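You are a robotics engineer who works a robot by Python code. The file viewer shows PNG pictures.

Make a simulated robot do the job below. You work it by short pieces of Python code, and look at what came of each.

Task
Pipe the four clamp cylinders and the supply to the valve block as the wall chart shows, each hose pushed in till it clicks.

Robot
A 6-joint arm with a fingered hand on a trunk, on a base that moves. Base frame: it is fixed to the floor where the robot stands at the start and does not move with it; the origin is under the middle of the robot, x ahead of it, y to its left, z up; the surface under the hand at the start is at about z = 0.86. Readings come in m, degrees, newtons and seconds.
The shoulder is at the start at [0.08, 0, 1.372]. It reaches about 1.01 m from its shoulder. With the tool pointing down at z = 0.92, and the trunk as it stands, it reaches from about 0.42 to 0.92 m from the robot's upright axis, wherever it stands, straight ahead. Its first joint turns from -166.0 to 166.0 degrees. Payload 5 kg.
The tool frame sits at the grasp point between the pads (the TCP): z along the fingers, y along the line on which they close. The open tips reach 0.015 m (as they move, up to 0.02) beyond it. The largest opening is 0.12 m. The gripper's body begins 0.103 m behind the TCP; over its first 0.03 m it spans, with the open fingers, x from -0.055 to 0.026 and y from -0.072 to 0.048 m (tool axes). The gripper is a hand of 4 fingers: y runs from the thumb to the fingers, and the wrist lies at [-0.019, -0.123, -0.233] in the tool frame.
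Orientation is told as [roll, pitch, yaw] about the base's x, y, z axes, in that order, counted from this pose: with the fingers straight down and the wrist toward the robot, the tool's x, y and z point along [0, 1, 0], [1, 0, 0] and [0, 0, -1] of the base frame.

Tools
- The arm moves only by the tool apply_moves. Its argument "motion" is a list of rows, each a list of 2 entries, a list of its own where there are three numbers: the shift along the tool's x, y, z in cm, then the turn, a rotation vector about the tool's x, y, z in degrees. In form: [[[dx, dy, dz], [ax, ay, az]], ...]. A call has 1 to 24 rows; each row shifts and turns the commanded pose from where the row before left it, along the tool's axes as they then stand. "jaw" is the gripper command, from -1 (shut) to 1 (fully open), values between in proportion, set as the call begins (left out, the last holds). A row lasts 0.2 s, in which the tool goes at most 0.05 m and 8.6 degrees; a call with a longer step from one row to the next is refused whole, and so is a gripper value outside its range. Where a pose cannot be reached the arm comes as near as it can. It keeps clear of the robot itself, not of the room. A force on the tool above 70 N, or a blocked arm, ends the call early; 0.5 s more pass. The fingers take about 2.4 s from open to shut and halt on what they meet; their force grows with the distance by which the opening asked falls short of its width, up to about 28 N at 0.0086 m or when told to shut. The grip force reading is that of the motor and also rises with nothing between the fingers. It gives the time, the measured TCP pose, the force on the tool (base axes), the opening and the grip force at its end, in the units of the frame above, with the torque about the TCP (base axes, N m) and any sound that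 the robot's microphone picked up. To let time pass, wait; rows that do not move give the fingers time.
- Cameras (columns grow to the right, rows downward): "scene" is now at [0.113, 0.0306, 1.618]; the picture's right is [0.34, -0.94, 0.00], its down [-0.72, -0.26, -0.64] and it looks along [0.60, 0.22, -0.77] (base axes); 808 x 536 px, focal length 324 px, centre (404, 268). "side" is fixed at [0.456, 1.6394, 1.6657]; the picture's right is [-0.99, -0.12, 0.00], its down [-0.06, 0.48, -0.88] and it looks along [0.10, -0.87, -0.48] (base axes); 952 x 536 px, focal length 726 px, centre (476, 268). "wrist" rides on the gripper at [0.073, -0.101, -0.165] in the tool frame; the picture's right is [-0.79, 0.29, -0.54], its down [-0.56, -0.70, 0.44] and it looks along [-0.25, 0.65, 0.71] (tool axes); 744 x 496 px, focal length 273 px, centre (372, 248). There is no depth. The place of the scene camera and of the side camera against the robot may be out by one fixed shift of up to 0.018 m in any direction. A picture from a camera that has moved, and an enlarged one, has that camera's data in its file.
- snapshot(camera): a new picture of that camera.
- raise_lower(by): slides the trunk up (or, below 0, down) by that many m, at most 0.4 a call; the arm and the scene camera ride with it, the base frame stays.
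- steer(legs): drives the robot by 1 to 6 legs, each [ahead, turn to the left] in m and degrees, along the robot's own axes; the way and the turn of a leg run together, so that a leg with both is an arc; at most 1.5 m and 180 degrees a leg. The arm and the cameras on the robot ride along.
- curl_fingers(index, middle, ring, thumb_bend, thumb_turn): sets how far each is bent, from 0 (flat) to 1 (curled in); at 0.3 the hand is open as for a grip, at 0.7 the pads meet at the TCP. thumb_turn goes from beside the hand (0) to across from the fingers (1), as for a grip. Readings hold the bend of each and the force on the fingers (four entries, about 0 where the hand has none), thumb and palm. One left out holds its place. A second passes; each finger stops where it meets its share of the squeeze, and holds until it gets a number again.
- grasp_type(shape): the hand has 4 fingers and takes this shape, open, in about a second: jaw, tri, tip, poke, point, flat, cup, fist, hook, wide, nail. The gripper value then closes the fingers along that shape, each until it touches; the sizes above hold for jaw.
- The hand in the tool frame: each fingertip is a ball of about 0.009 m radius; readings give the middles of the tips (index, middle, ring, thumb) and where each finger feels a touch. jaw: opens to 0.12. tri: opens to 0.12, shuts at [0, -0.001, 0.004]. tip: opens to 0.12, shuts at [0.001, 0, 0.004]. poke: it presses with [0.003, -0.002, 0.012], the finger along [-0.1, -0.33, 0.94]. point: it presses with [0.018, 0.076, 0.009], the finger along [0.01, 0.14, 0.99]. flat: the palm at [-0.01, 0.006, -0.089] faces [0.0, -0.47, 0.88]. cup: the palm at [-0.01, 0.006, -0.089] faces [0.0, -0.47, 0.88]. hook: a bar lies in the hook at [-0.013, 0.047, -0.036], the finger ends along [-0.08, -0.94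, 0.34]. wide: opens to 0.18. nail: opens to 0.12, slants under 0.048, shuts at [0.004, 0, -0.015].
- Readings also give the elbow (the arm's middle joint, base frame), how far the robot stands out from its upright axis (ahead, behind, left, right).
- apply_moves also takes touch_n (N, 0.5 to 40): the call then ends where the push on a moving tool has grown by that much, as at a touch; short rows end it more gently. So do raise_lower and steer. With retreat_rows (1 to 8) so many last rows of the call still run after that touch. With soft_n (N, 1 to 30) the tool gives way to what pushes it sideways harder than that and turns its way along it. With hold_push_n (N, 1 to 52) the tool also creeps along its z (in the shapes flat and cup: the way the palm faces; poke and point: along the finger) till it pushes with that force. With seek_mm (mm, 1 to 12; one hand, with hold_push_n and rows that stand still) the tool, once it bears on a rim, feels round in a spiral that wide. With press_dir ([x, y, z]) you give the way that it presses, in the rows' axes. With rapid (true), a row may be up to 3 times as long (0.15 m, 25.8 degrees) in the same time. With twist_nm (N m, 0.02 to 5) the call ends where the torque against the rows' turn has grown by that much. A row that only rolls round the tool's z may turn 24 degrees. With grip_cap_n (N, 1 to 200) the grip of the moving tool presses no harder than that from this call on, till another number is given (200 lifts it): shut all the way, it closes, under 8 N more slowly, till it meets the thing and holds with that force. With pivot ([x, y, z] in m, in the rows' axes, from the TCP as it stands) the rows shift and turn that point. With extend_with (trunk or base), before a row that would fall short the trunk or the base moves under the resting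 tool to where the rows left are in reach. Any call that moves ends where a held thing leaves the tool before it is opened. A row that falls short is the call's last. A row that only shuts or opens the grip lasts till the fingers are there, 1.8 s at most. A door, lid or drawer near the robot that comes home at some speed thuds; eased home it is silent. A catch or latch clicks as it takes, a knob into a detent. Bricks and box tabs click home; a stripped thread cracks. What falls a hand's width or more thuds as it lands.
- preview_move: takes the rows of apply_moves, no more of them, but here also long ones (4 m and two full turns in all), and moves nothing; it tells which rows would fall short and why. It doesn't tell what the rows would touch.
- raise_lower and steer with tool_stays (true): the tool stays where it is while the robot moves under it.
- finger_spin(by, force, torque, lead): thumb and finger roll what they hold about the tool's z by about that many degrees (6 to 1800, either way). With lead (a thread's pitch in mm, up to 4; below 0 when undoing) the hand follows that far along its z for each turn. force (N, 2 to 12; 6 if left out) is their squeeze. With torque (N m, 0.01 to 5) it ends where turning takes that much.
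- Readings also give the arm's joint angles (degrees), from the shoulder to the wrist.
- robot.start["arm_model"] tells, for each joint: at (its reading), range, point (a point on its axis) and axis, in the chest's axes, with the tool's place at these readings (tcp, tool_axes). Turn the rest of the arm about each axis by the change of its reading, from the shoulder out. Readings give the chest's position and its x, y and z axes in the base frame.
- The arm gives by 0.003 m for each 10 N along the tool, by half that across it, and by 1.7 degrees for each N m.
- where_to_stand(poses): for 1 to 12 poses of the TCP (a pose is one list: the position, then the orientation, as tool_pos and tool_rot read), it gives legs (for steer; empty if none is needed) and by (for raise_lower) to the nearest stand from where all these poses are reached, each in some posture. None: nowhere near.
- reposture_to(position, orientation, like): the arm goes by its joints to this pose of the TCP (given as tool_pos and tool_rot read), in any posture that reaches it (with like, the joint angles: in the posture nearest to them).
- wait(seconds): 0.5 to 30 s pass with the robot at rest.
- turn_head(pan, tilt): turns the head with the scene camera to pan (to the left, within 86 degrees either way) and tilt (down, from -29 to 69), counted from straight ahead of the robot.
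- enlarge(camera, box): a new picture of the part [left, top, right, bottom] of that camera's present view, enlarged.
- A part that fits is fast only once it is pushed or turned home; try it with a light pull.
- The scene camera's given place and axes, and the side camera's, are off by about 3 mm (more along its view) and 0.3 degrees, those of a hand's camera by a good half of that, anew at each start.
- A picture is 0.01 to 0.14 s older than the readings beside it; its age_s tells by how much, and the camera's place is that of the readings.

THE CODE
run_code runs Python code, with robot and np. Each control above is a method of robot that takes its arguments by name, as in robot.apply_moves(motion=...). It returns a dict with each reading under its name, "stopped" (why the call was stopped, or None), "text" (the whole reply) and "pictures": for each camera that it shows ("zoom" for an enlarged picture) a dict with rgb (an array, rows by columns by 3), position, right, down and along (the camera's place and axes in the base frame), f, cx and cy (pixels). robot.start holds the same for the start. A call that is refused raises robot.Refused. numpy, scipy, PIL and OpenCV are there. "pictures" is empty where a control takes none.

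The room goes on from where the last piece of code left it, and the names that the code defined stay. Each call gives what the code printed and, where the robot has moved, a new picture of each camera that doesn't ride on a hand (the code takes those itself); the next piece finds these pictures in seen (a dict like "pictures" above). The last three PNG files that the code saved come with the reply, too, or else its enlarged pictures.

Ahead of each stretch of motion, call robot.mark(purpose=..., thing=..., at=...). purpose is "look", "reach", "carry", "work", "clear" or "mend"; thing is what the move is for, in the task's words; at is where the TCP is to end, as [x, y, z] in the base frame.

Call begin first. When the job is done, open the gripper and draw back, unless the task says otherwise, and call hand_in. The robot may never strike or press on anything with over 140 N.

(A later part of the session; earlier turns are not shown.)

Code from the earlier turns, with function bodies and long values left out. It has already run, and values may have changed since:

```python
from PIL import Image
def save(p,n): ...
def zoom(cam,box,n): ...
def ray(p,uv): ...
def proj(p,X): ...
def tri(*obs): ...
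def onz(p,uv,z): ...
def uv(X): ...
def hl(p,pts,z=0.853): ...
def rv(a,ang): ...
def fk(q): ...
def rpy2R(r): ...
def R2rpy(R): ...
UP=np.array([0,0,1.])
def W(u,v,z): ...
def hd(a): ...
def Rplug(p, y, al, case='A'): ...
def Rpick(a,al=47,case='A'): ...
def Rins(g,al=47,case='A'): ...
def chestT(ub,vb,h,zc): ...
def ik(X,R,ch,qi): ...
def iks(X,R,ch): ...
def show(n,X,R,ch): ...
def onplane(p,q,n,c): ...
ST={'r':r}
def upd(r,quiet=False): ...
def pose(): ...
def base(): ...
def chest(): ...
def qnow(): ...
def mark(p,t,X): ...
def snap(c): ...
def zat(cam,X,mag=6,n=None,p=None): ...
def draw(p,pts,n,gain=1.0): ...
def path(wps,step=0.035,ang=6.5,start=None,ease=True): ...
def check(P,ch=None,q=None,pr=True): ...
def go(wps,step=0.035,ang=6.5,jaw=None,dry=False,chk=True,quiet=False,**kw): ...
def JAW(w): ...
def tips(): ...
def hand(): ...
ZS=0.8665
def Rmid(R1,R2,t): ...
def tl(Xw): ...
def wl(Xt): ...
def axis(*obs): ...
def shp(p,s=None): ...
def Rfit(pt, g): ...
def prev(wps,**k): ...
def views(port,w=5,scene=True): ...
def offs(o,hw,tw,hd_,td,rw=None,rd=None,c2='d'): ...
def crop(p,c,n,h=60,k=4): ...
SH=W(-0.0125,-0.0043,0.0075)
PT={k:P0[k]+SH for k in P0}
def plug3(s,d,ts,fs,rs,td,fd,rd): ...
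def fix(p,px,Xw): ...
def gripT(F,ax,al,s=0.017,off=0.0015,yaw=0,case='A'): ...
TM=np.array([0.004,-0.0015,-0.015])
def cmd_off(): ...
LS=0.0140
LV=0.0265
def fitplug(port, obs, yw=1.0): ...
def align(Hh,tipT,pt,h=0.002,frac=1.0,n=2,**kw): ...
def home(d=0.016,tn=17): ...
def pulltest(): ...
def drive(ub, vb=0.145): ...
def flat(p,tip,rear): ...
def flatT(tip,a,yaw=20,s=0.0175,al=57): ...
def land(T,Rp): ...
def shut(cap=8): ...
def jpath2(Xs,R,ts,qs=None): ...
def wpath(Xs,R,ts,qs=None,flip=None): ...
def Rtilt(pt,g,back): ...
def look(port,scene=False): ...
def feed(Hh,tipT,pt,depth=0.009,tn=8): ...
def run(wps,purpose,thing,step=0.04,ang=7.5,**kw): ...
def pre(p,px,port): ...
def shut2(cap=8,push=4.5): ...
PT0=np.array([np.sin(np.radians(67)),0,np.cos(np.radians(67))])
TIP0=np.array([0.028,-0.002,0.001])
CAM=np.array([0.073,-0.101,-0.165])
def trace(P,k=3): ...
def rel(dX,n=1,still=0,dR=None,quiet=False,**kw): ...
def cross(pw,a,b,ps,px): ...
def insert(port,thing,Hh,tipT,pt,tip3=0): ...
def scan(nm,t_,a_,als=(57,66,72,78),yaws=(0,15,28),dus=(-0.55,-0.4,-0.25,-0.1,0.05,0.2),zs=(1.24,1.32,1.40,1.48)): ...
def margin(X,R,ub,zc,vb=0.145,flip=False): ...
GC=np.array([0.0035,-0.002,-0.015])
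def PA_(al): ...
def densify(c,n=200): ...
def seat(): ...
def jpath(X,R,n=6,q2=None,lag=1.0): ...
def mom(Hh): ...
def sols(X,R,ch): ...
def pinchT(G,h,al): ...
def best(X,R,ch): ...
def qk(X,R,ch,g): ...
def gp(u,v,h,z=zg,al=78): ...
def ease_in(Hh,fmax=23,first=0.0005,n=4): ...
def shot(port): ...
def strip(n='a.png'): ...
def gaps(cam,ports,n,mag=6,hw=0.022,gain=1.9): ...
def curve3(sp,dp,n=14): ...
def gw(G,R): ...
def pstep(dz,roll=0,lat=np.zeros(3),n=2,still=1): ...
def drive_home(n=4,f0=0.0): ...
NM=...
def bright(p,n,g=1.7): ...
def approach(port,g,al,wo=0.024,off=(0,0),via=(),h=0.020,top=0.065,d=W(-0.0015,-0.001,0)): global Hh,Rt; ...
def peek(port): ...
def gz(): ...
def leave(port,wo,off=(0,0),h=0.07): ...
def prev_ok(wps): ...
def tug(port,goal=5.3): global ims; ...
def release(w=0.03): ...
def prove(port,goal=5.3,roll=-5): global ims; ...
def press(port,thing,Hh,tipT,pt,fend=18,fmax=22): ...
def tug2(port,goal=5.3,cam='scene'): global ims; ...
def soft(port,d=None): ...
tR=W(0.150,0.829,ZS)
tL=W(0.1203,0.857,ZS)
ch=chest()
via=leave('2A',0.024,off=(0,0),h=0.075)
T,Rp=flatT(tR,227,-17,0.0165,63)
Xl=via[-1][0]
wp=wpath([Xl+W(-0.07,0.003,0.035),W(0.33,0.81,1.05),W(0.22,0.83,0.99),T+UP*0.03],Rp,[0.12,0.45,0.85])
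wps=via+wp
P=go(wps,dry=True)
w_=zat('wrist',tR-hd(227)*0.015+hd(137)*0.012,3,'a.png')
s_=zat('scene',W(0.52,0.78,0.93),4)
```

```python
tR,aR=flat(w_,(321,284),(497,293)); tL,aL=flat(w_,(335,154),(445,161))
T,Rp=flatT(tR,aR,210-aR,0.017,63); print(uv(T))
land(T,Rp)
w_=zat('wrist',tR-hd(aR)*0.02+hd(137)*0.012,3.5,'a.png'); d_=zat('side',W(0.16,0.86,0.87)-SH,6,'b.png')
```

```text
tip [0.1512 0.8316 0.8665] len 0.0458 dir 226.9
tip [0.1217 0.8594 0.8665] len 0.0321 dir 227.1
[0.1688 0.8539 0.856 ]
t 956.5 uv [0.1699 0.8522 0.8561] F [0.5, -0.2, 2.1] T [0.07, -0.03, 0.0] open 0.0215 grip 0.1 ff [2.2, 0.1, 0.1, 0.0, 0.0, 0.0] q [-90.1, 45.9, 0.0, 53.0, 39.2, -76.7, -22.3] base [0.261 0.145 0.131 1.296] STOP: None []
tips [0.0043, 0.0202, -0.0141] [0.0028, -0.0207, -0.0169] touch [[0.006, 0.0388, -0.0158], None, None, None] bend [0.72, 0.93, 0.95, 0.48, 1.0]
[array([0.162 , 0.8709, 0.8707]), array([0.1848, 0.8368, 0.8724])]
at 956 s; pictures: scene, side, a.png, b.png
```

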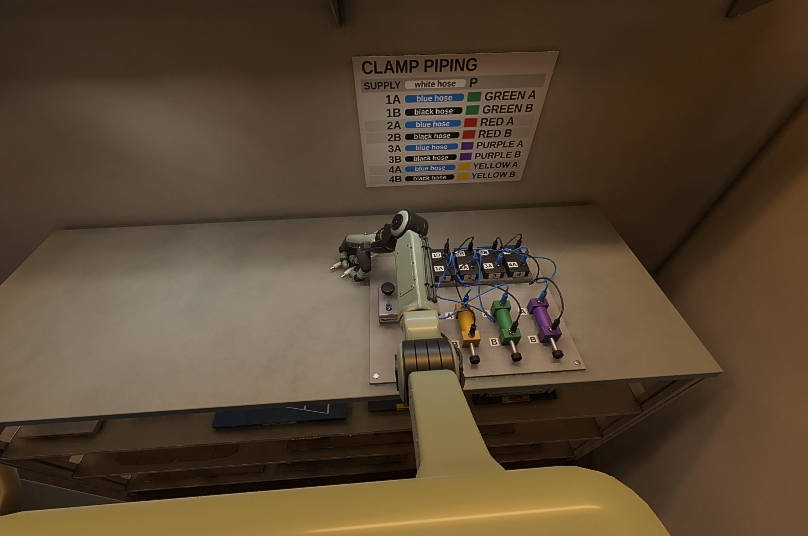

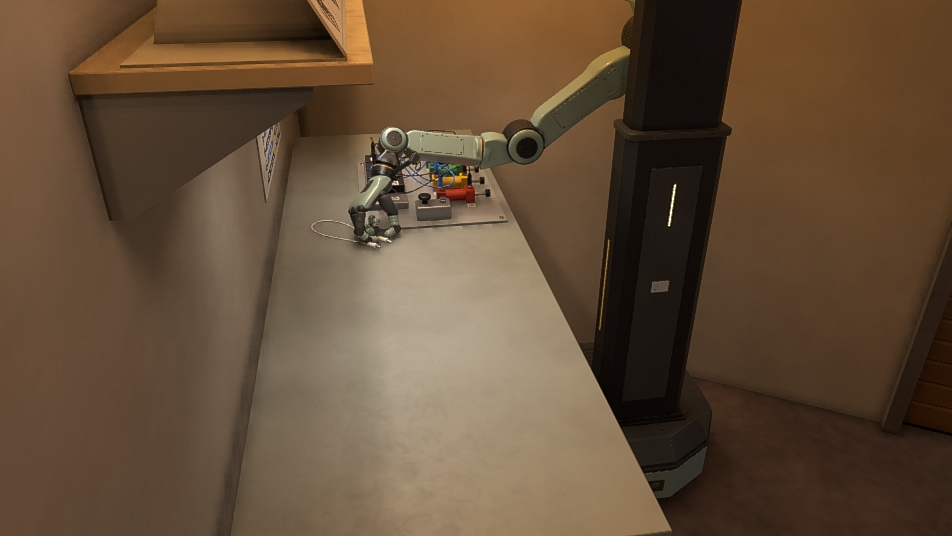

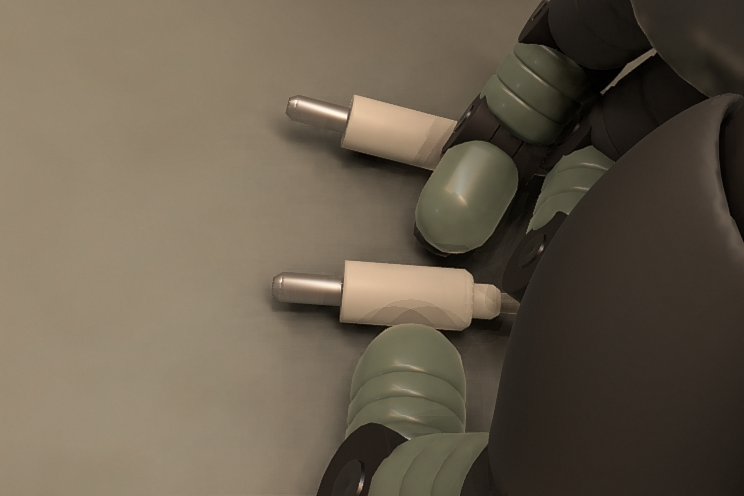

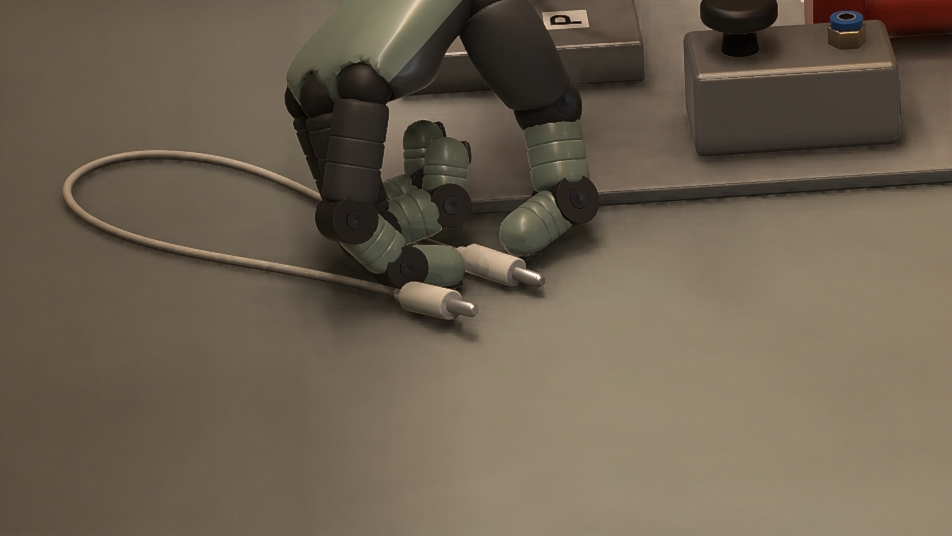

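```python
shut2()
r=ST['r']; f=r['fingertips']
if f[0][1]-f[3][1]>0.022: rel(UP*0.004,1,grip_cap_n=200,jaw=-1.0); hand()
w_=zat('wrist',tR-hd(aR)*0.02+hd(137)*0.012,3.5,'a.png'); d_=zat('side',W(0.16,0.86,0.87)-SH,6,'b.png'); s_=zat('scene',W(0.16,0.85,0.87)-SH,6,'c.png')
```

```text
tips [0.0049, 0.0115, -0.0151] [0.0037, -0.0162, -0.0179] touch [[0.0024, 0.0356, -0.0219], None, None, [0.0062, -0.008, -0.0115]] bend [0.74, 0.95, 0.97, 0.48, 1.0]
t 959.9 uv [0.1686 0.8519 0.8552] F [0.5, -0.6, 4.4] T [0.0, -0.04, 0.01] open 0.0065 grip 7.5 ff [5.9, 0.0, 0.0, 0.1, 7.7, 0.0] q [-90.1, 46.0, 0.0, 52.7, 39.2, -76.6, -22.4] base [0.261 0.145 0.131 1.296] STOP: None []
tips [0.0051, 0.0116, -0.0152] [0.003, -0.015, -0.0173] touch [[0.0031, 0.0054, -0.0129], None, None, [0.0046, -0.0085, -0.0098]] bend [0.75, 0.98, 0.99, 0.48, 1.0]
[array([0.1649, 0.8632, 0.8711]), array([0.1806, 0.8416, 0.872 ])]
t 960.6 uv [0.1676 0.8528 0.8562] F [-0.6, 0.2, 0.5] T [-0.01, -0.01, -0.03] open 0.0042 grip 12.7 ff [18.2, 0.0, 0.0, 0.0, 16.0, 0.1] q [-90.2, 46.0, 0.0, 53.0, 39.1, -76.9, -22.1] base [0.261 0.145 0.131 1.296] STOP: None []
tips [0.0051, 0.0116, -0.0152] [0.0028, -0.0138, -0.0166] touch [[0.0031, 0.0048, -0.0102], None, None, [0.0048, -0.0071, -0.0115]] bend [0.75, 1.0, 1.0, 0.48, 1.0]
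at 962 s; pictures: scene, side, a.png, b.png, c.png
```

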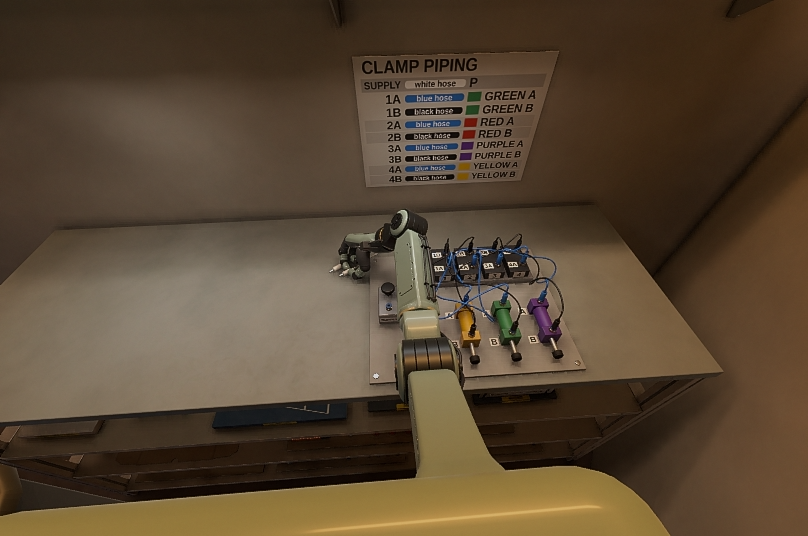

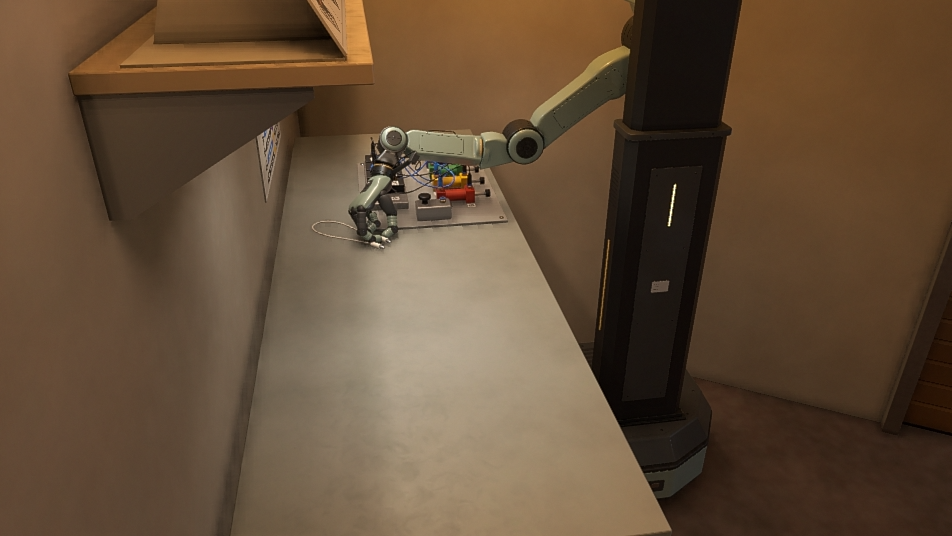

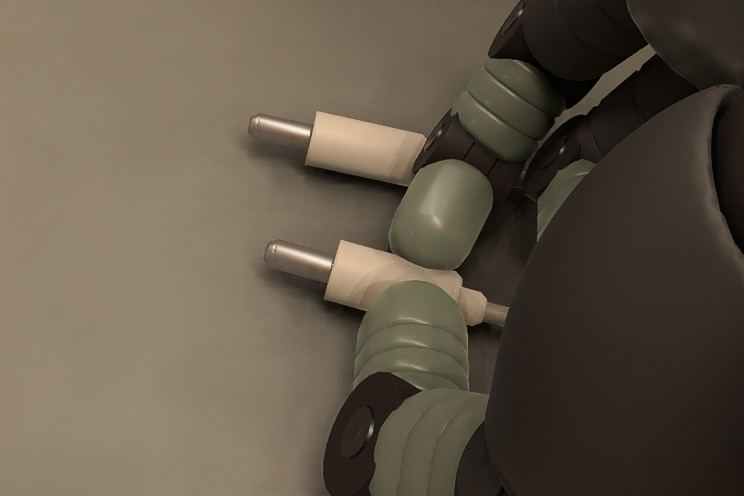

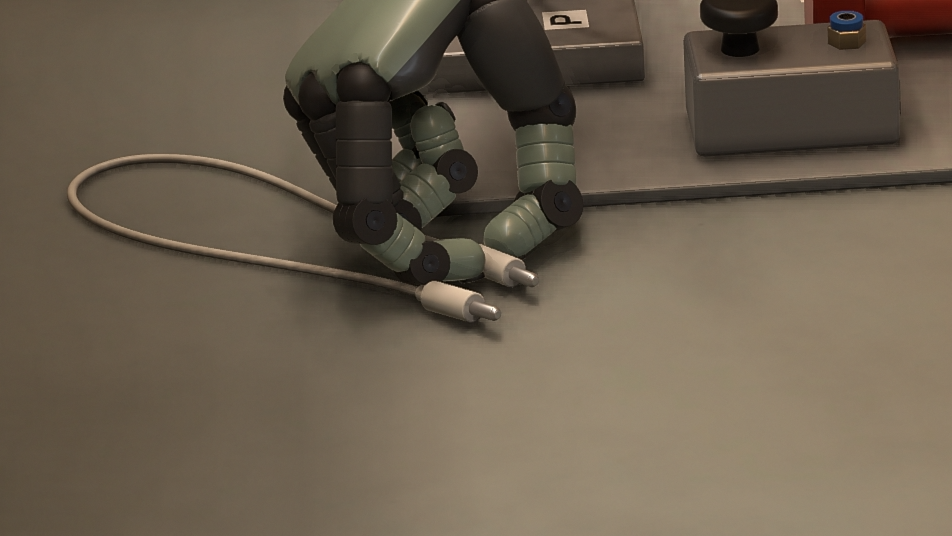

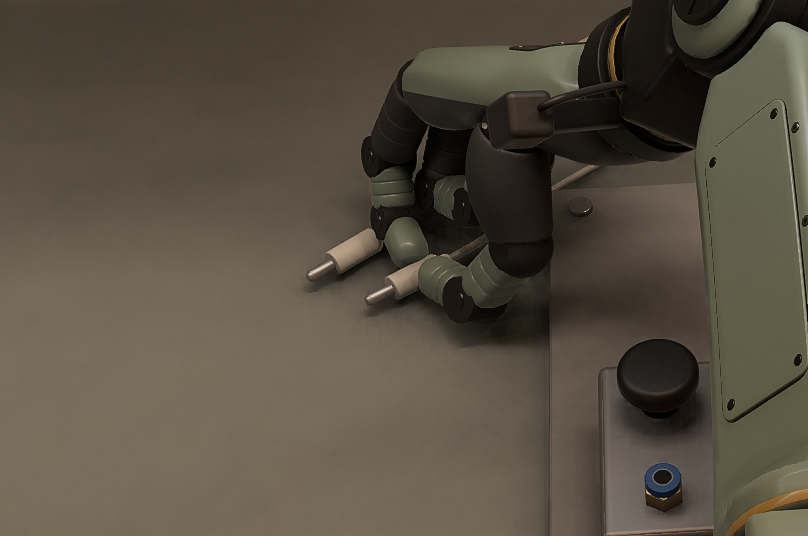

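```python
_,tipT,pt=fitplug(None,[(w_,0,None,{0:(265,252),LS:(333,270),LS+LV+0.005:(484,313)}),(d_,1,None,{0:(535,280),LS:(514,273)}),(s_,1,None,{0:(366,301),LS:(390,291)})])
X,R=pose(); Rt=Rfit(pt,-12); Xh=PT['P']+UP*0.028-Rt@tipT
wp=wpath([X+W(0.02,0.003,0.05),W(0.25,0.85,0.965),W(0.33,0.842,0.985),Xh],Rt,[0.08,0.45,0.88])
wps=[(X+UP*0.015,R)]+wp
P=go(wps,dry=True); trace(P,2); print(prev_ok(wps))
```

```text
tipT [ 0.0312 -0.0033  0.0021] alpha 64.9 skew -4.8 sd [0.2 0.3 0.4 1.6 1. ] chi 12.3 grip from front 0.0184 off 0.0048
to [-107.   41.   65.  -71.  -83.    2.]
rows 20 maxerr 0.0000 maxstep [2. 3. 8. 8. 2. 3.] qmin [-108.   33.   53.  -71.  -83.  -22.] qmax [-90.  46.  97.  39. -77.   2.] end [-107.   41.   65.  -71.  -83.    2.] elbow min z 0.98 end elbow [0.25 0.43 1.01]
[0.168 0.853 0.856] wrist [0.336 0.808 1.055] cam [0.227 0.771 1.037] plug [-0.86 -0.5   0.07]
[0.17  0.853 0.883] wrist [0.331 0.794 1.084] cam [0.222 0.759 1.06 ] plug [-0.87 -0.49  0.01]
[0.188 0.856 0.907] wrist [0.325 0.754 1.109] cam [0.219 0.729 1.067] plug [-0.88 -0.45 -0.17]
[0.208 0.855 0.932] wrist [0.298 0.722 1.142] cam [0.198 0.713 1.082] plug [-0.88 -0.32 -0.35]
[0.231 0.852 0.953] wrist [0.269 0.695 1.162] cam [0.18  0.702 1.086] plug [-0.84 -0.19 -0.51]
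[0.254 0.85  0.967] wrist [0.238 0.677 1.166] cam [0.165 0.7   1.078] plug [-0.75 -0.05 -0.65]
[0.277 0.847 0.976] wrist [0.203 0.68  1.166] cam [0.15  0.712 1.067] plug [-0.63  0.05 -0.77]
[0.3   0.845 0.982] wrist [0.173 0.69  1.154] cam [0.143 0.729 1.048] plug [-0.48  0.13 -0.87]
[0.326 0.842 0.985] wrist [0.153 0.707 1.131] cam [0.146 0.749 1.022] plug [-0.3   0.19 -0.93]
[0.359 0.839 0.973] wrist [0.15  0.735 1.094] cam [0.166 0.767 0.983] plug [-0.12  0.14 -0.98]
[0.38  0.838 0.958] wrist [0.155 0.75  1.064] cam [0.183 0.776 0.954] plug [-0.02  0.09 -1.  ]
[0.38  0.838 0.958] wrist [0.155 0.75  1.064] cam [0.183 0.776 0.954] plug [-0.02  0.09 -1.  ]
True
at 966 s; pictures: scene, side
```

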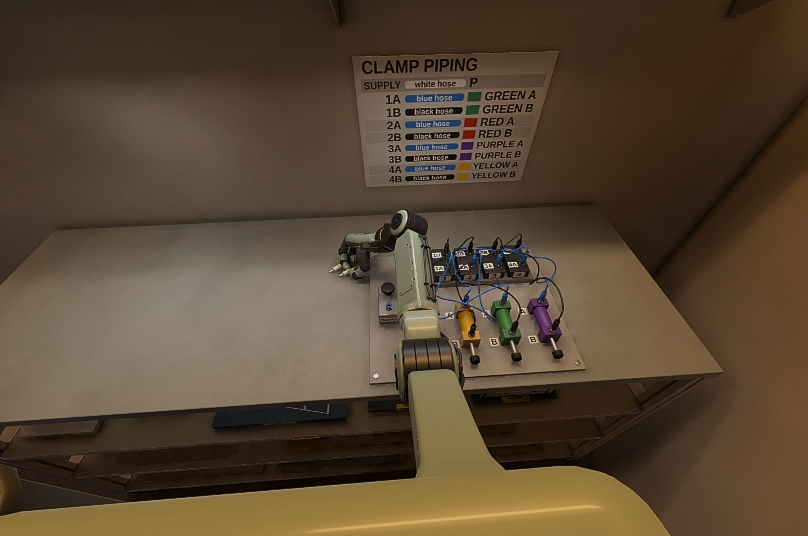

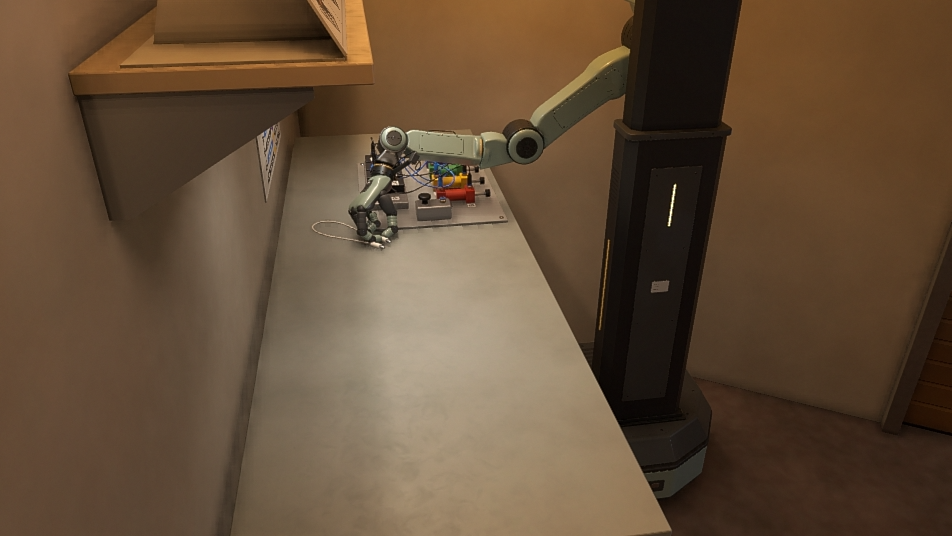

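```python
mark('carry',NM['P'],Xh-UP*0.028)
go(wps,step=0.03,chk=False); hand()
o=look('P',True)
```

```text
t 970.3 uv [0.381  0.8366 0.9588] F [0.4, 1.1, 0.5] T [0.06, 0.03, 0.0] open 0.0024 grip 13.1 ff [11.4, 0.0, 0.0, 0.0, 11.4, 0.1] q [-107.0, 40.4, 0.0, 65.0, -70.9, -83.5, 1.5] base [0.261 0.145 0.131 1.296] STOP: None []
tips [0.0047, 0.0111, -0.0134] [0.0058, -0.0138, -0.0155] touch [[0.0015, 0.0056, -0.0056], None, None, [0.0012, -0.0077, -0.0058]] bend [0.74, 1.0, 1.0, 0.49, 1.0]
at 971 s; pictures: scene, side, a.png, b.png, c.png
```

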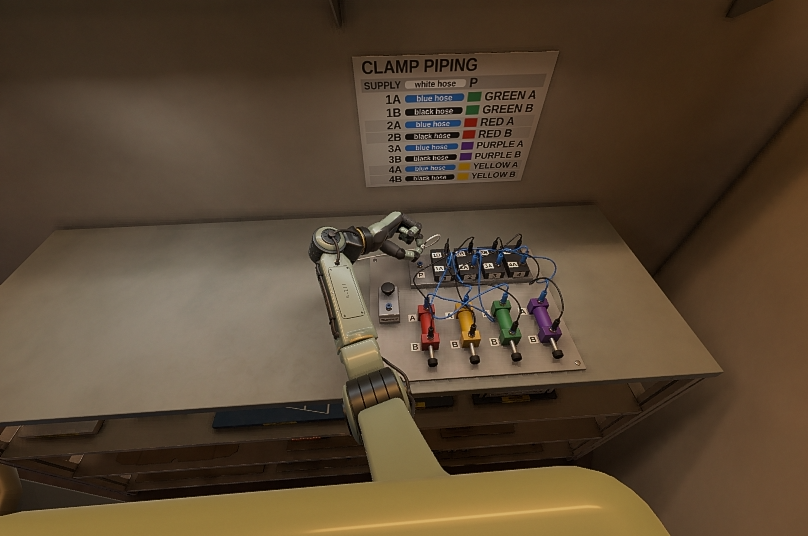

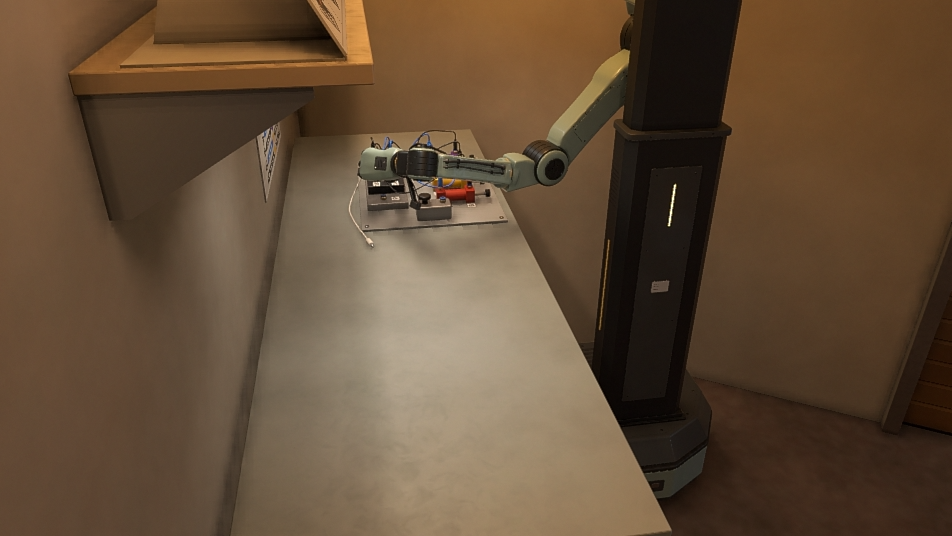

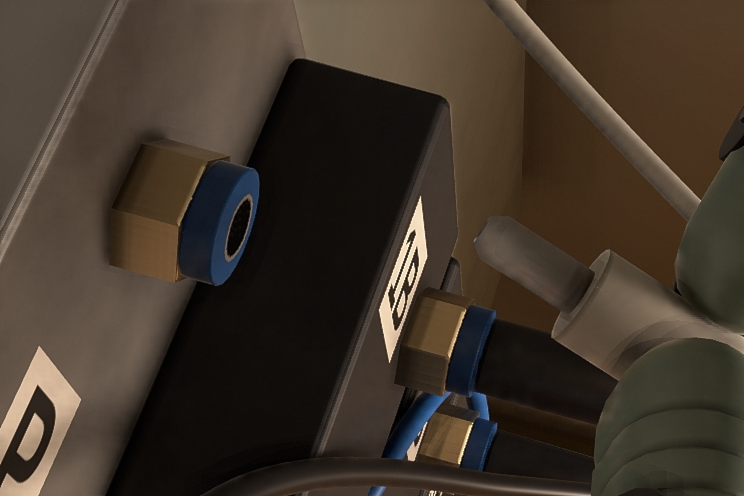

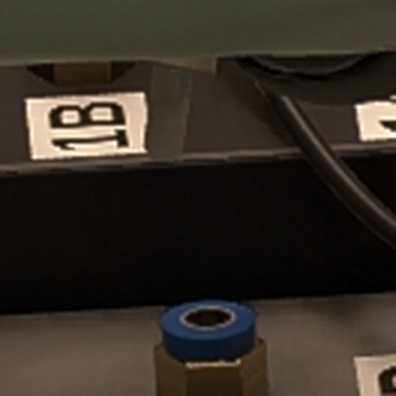

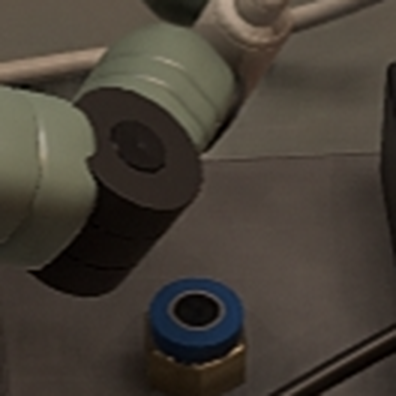

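```python
X,R=pose(); G=X+R@GC
w_=zat('wrist',G-UP*0.005,3.5); bright(w_,'a.png')
s_=zat('scene',G-SH,6); sc=crop(s_,G-SH+W(0.01,0,0),'b.png',130,3); bright(sc,'b.png')
w0=snap('wrist'); bright(w0,'c.png'); print(ST['r']['finger_forces'] if 'finger_forces' in ST['r'] else ST['r'].keys())
```

```text
dict_keys(['stopped', 'text', 'time_s', 'tool_pos', 'tool_rot', 'ft_force', 'wrist_torque', 'opening', 'gripper_force', 'shape', 'bend', 'finger forces', 'fingertips', 'touch', 'joint angles', 'elbow', "joints allow a turn about the tool's z of", 'trunk travel left (down, up)', 'robot x, y, heading', 'stands out', 'chest position', 'chest axes', 'head pan, tilt', 'pictures'])
at 971 s; pictures: a.png, b.png, c.png
```

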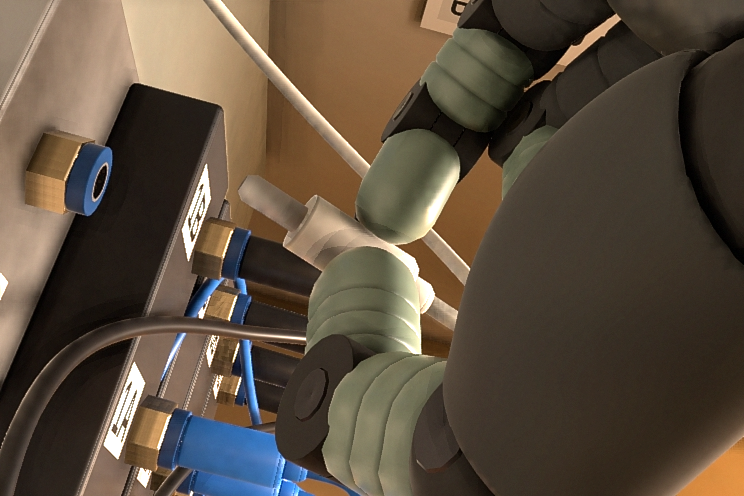

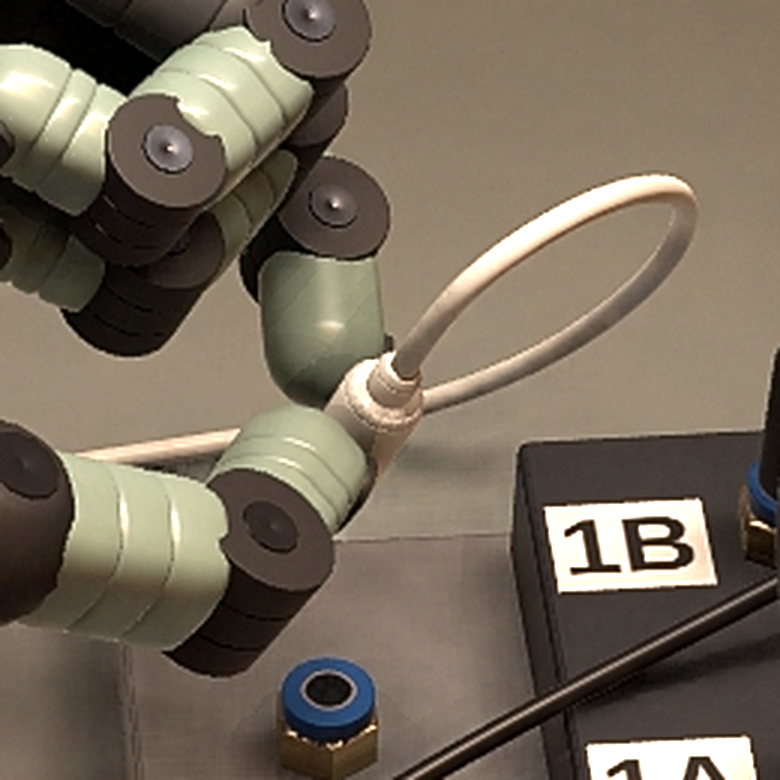

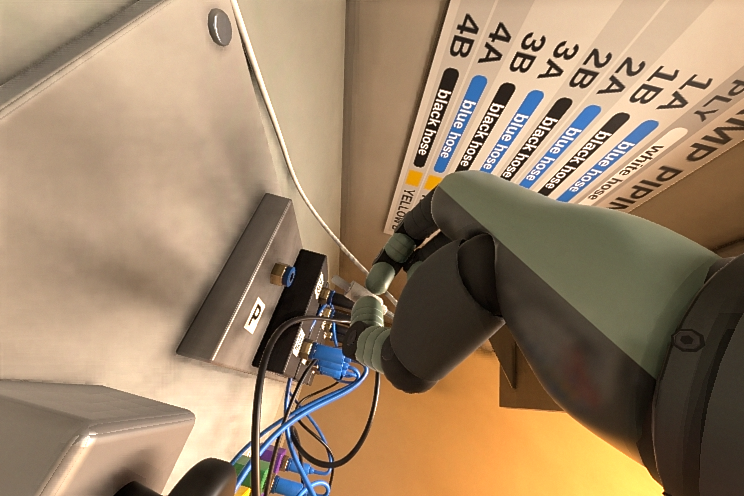

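```python
Hh,tipT,pt=fitplug('P',[(o['w'],0,(240,228),{0:(476,238),LS:(581,295)}),(w_,0,None,{LS+LV+0.005:(428,299)}),(o['s'],1,(197,310),{LS+LV+0.005:(262,2)})])
print(ST['r']['touch'],ST['r']['finger forces'])
# scene crop with hole reference
Hh,tipT,pt=fitplug('P',[(o['w'],0,(240,228),{0:(476,238),LS:(581,295)}),(w_,0,None,{LS+LV+0.005:(428,299)}),(sc,1,(327,690),{LS+LV+0.005:(401,369),LS+LV:(385,396)})])
def ov(p,Xs,n):
    im=Image.fromarray(np.clip(255*(p['rgb']/255.*1.9)**0.8,0,255).astype(np.uint8)); from PIL import ImageDraw; d=ImageDraw.Draw(im)
    for X_ in Xs: c=proj(p,X_); d.ellipse([c[0]-3,c[1]-3,c[0]+3,c[1]+3],fill=(255,0,0))
    im.save(n)
X,R=pose(); pts=[X+R@(tipT-pt*s) for s in (0,LS,LS+LV,LS+LV+0.005)]
ov(w_,pts,'a.png'); ov(fix(sc,(327,690),Hh),pts,'b.png')
```

```text
tipT [0.0333 0.0037 0.0042] alpha 72.3 skew 8.8 sd [0.5 0.9 1.5 2.1 1.3] chi 4.8 grip from front 0.0188 off 0.0093
hole [0.3696 0.8373 0.9004] map diff [ 0.0005 -0.0019 -0.0006] hole-tip [-0.0028 -0.0077 -0.0269] axis [-0.0743  0.2571 -0.9635]
[[0.0015, 0.0056, -0.0056], None, None, [0.0012, -0.0077, -0.0058]] [11.4, 0.0, 0.0, 0.0, 11.4, 0.1]
tipT [ 0.0352 -0.0012 -0.0035] alpha 84.0 skew 1.5 sd [0.3 0.9 1.5 2.  1.3] chi 3.3 grip from front 0.0170 off 0.0078
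hole [0.3696 0.8373 0.9004] map diff [ 0.0005 -0.0019 -0.0006] hole-tip [ 0.0059 -0.0045 -0.0279] axis [-0.296   0.1719 -0.9396]
at 971 s; pictures: a.png, b.png
```

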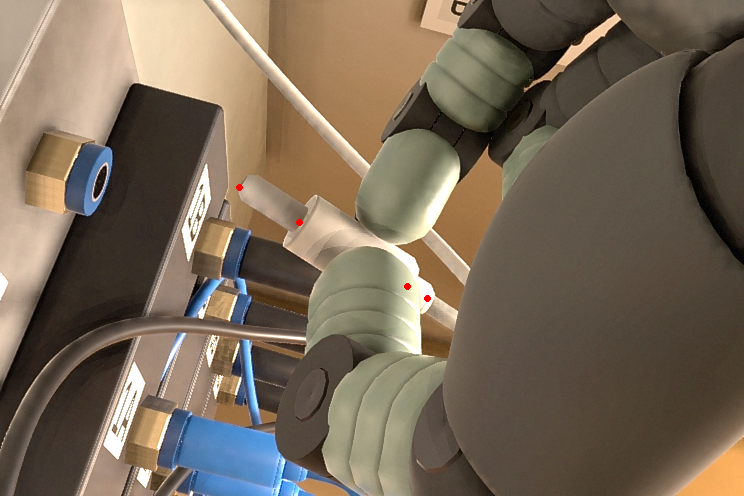

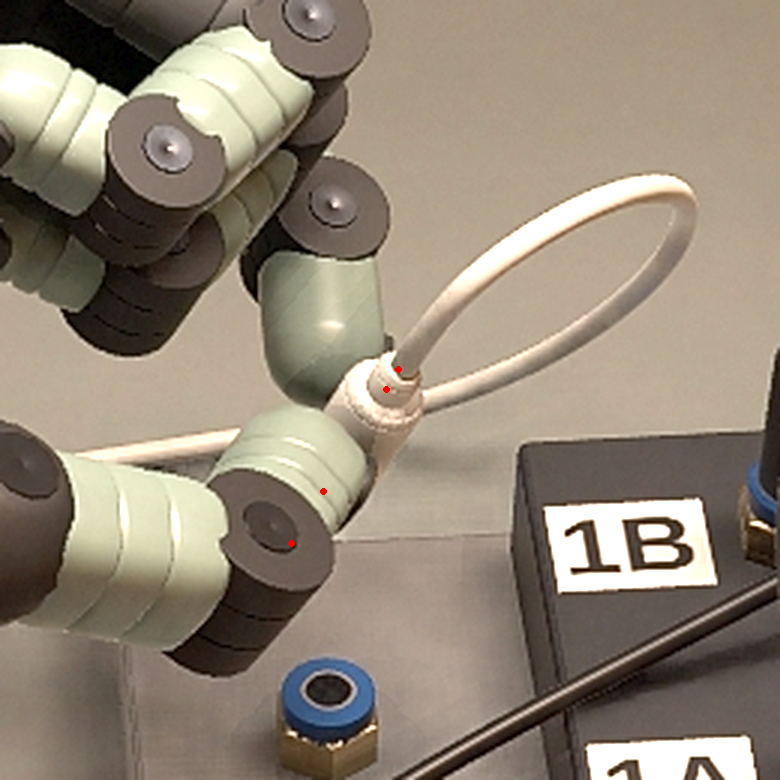

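```python
tipT=np.array([0.0349,-0.0003,-0.002]); pt=np.array([np.sin(np.radians(82))*np.cos(0.05),np.sin(0.05),np.cos(np.radians(82))*np.cos(0.05)])
mark('carry',NM['P'],pose()[0]+W(0,-0.003,-0.024))
align(Hh,tipT,pt,0.006,0.55,4,touch_n=4); hand(); X,R=pose(); print('cam',uv(X+R@CAM))
o=look('P',True)
bright(o['w'],'a.png'); bright(o['d'],'b.png'); bright(o['s'],'c.png')
```

```text
t 971.8 uv [0.3809 0.8352 0.9403] F [0.4, 0.8, -1.5] T [0.03, -0.01, 0.02] open 0.0024 grip 12.8 ff [11.9, 0.0, 0.0, 0.1, 11.8, 0.0] q [-107.9, 42.1, 0.0, 54.7, -76.6, -83.4, 1.5] base [0.261 0.145 0.131 1.296] STOP: None []
tips [0.0047, 0.0111, -0.0134] [0.0051, -0.014, -0.0158] touch [[-0.0007, 0.005, -0.0064], None, None, [0.0014, -0.0073, -0.0061]] bend [0.74, 1.0, 1.0, 0.49, 1.0]
cam [0.1854 0.7729 0.9149]
at 972 s; pictures: scene, side, a.png, b.png, c.png
```

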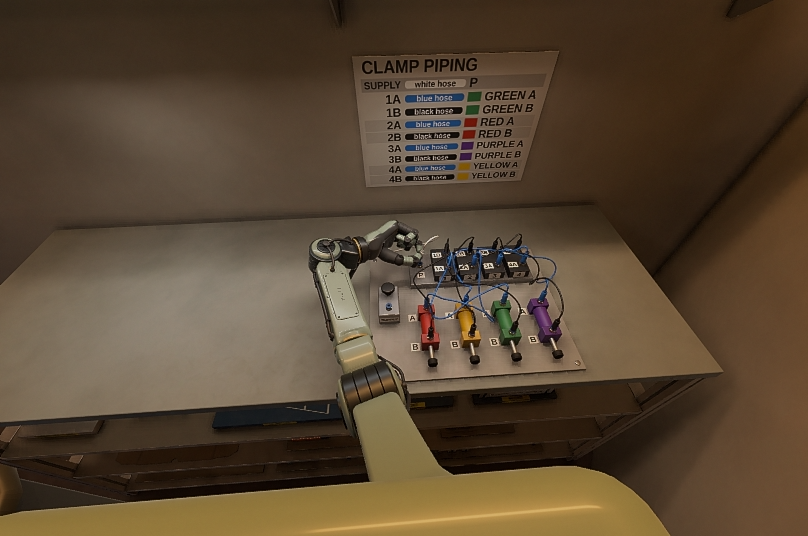

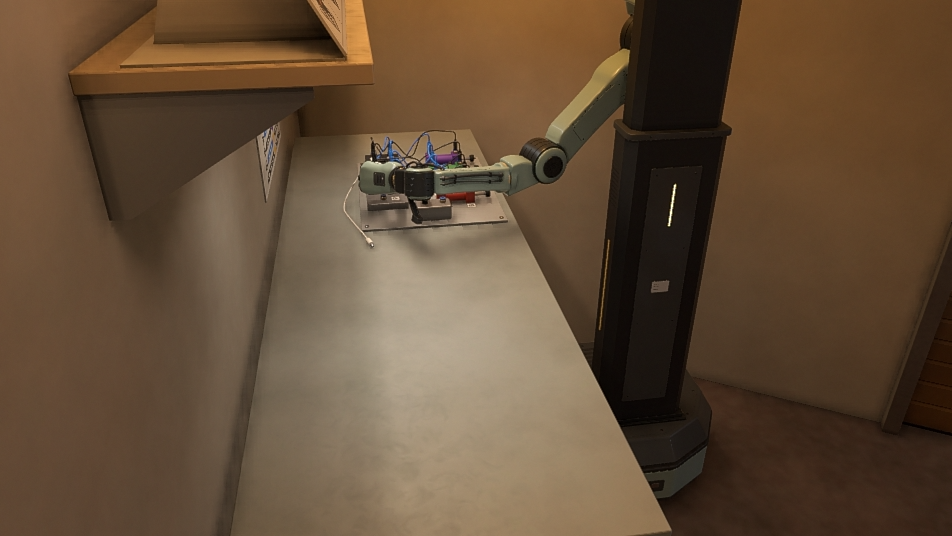

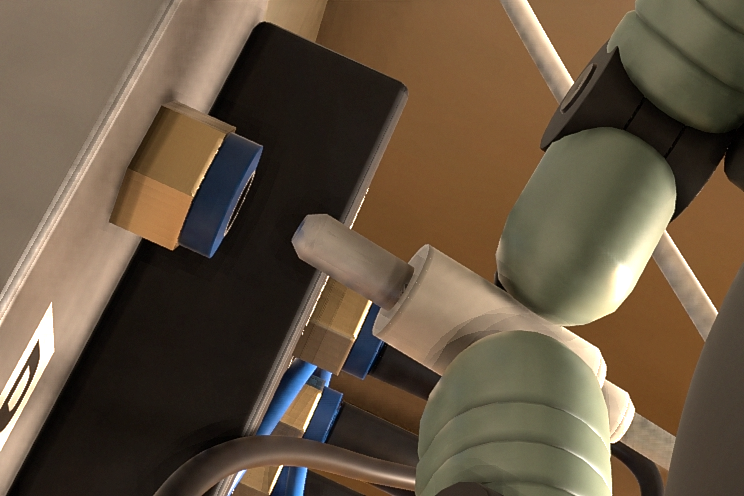

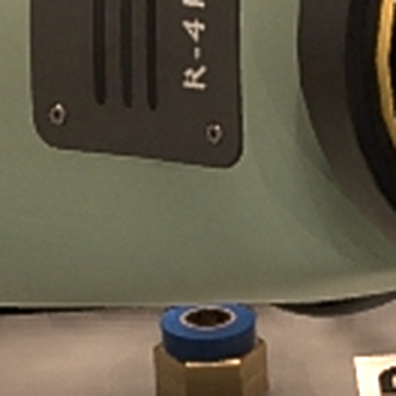

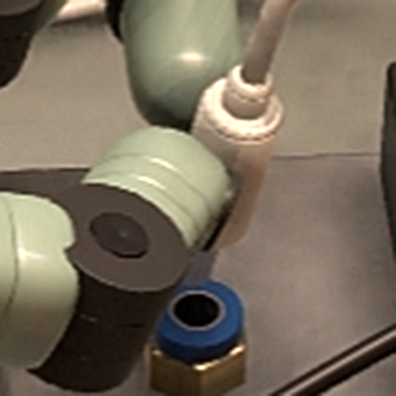

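```python
Hh,tipT,pt=fitplug('P',[(o['w'],0,(241,199),{0:(296,232),LS:(402,291),LS+LV+0.005:(622,417)}),(o['s'],1,(197,310),{LS+LV+0.005:(250,79),LS+LV:(240,108),0:(194,283)})])
X,R=pose(); pts=[X+R@(tipT-pt*s) for s in (0,LS,LS+LV,LS+LV+0.005)]
ov(o['w'],pts+[Hh],'a.png'); ov(fix(o['s'],(197,310),Hh),pts+[Hh],'b.png')
```

```text
tipT [ 0.0353 -0.001  -0.0033] alpha 82.9 skew 0.7 sd [0.1 0.3 0.4 0.7 0.5] chi 3.0 grip from front 0.0175 off 0.0075
hole [0.3693 0.8383 0.8999] map diff [ 0.0002 -0.0008 -0.0011] hole-tip [ 0.0012  0.0013 -0.0074] axis [-0.1477  0.0499 -0.9878]
at 972 s; pictures: a.png, b.png
```

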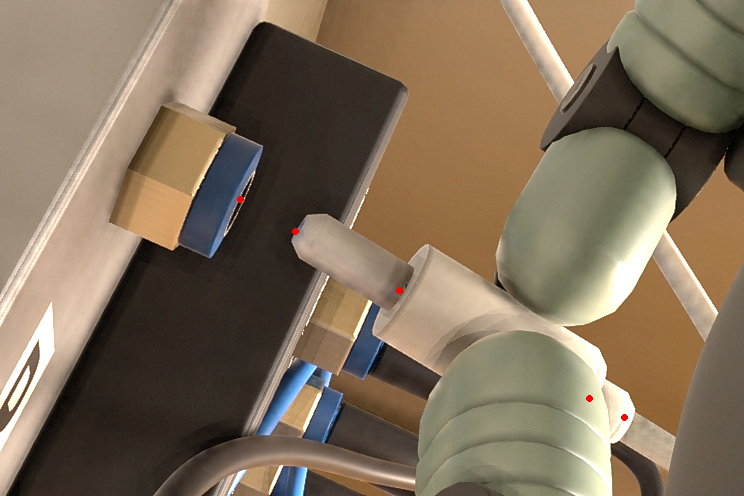

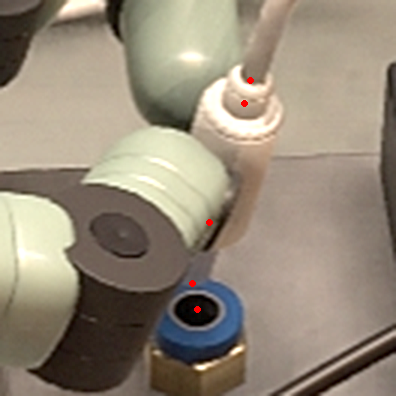

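```python
X,R=pose(); D=Hh-X-R@tipT; z0=X[2]+D[2]; mark('work',NM['P'],X+D-UP*0.014)
r=feed(Hh,tipT,pt,0.007,6); dep=z0-pose()[0][2]; print('depth %.4f'%dep,r.get('heard')); F,M=mom(Hh)
o=look('P',True); bright(o['w'],'a.png'); bright(o['s'],'c.png'); X,R=pose(); print('cam',uv(X+R@CAM))
```

```text
t 974.6 uv [0.3795 0.8384 0.925 ] F [1.4, 0.5, 0.9] T [0.03, -0.07, -0.01] open 0.0019 grip 28.1 ff [27.4, 0.1, 0.0, 0.0, 25.9, 0.1] q [-107.9, 42.9, 0.0, 50.6, -77.1, -82.6, 5.0] base [0.261 0.145 0.131 1.296] STOP: None []
tips [0.0052, 0.0116, -0.013] [0.0004, -0.0125, -0.0159] touch [[-0.0004, 0.006, -0.0059], None, None, [-0.0042, -0.0055, -0.0073]] bend [0.74, 1.0, 1.0, 0.48, 1.0]
depth 0.0079 None
   F [-0.1  1.5  0.9] M at stem [ 0.032 -0.002  0.005]
cam [0.1839 0.7762 0.8997]
at 975 s; pictures: scene, side, b.png, a.png, c.png
```

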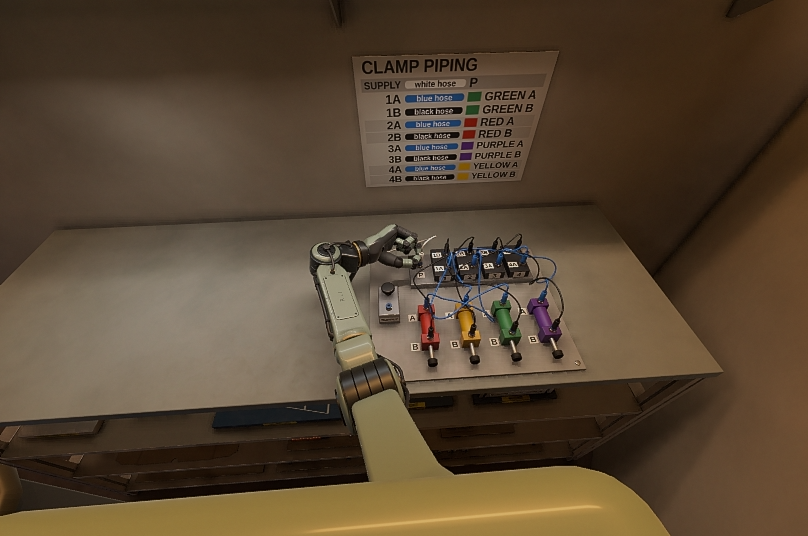

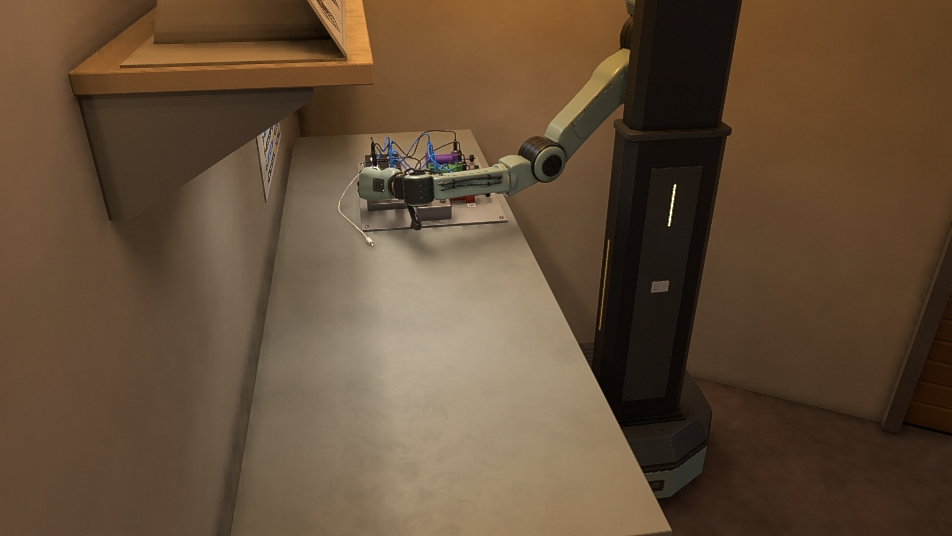

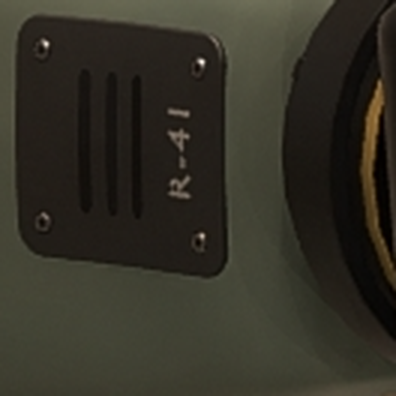

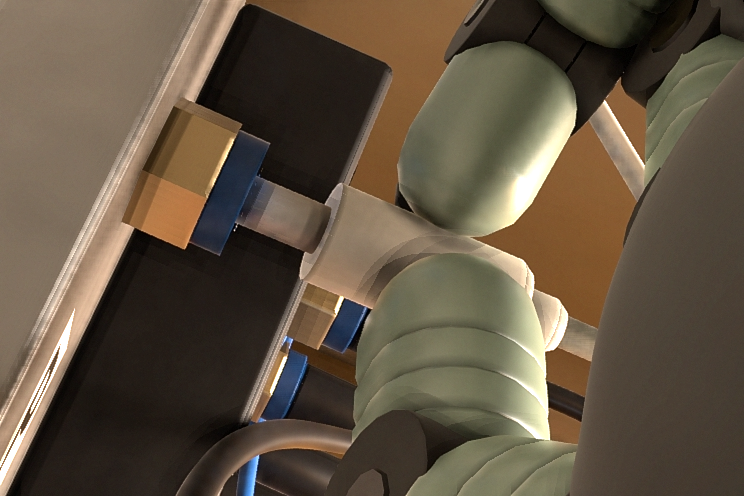

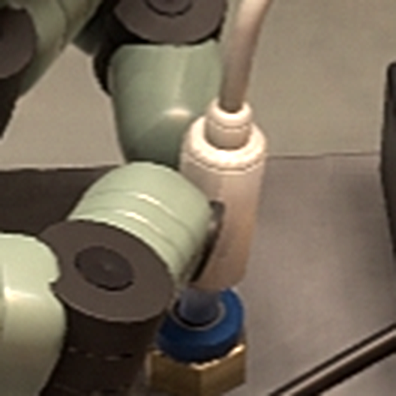

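```python
X,R=pose(); fw=np.cross(R[:,1],UP); fw/=np.linalg.norm(fw)
mark('work',NM['P'],X-UP*0.004)
r=rel(-fw*0.002-UP*0.0055,4,still=1,touch_n=3.5); hand(); mom(Hh); print(r.get('heard'))
o=look('P',True); bright(o['w'],'a.png'); bright(o['s'],'c.png'); X,R=pose(); print('cam',uv(X+R@CAM))
```

```text
t 976.2 uv [0.3767 0.8395 0.9216] F [0.2, -0.5, 0.5] T [0.03, -0.03, 0.03] open 0.0019 grip 27.3 ff [26.8, 0.0, 0.0, 0.0, 26.0, 0.0] q [-108.1, 43.2, 0.0, 49.3, -77.4, -82.6, 6.1] base [0.261 0.145 0.131 1.296] STOP: stopped in row 5: the force on the tool changed by as much as was asked; the commanded pose now lies on the row's line, as far along as the tool got ["stopped in row 5: the force on the tool changed by as much as was asked; the commanded pose now lies on the row's line, as far along as the tool got"]
tips [0.0052, 0.0116, -0.013] [0.0004, -0.0125, -0.0159] touch [[-0.0008, 0.0059, -0.0068], None, None, [-0.0041, -0.006, -0.0073]] bend [0.74, 1.0, 1.0, 0.48, 1.0]
   F [0.5 0.1 0.5] M at stem [0.036 0.031 0.03 ]
None
cam [0.1813 0.7771 0.8952]
at 976 s; pictures: scene, side, b.png, a.png, c.png
```

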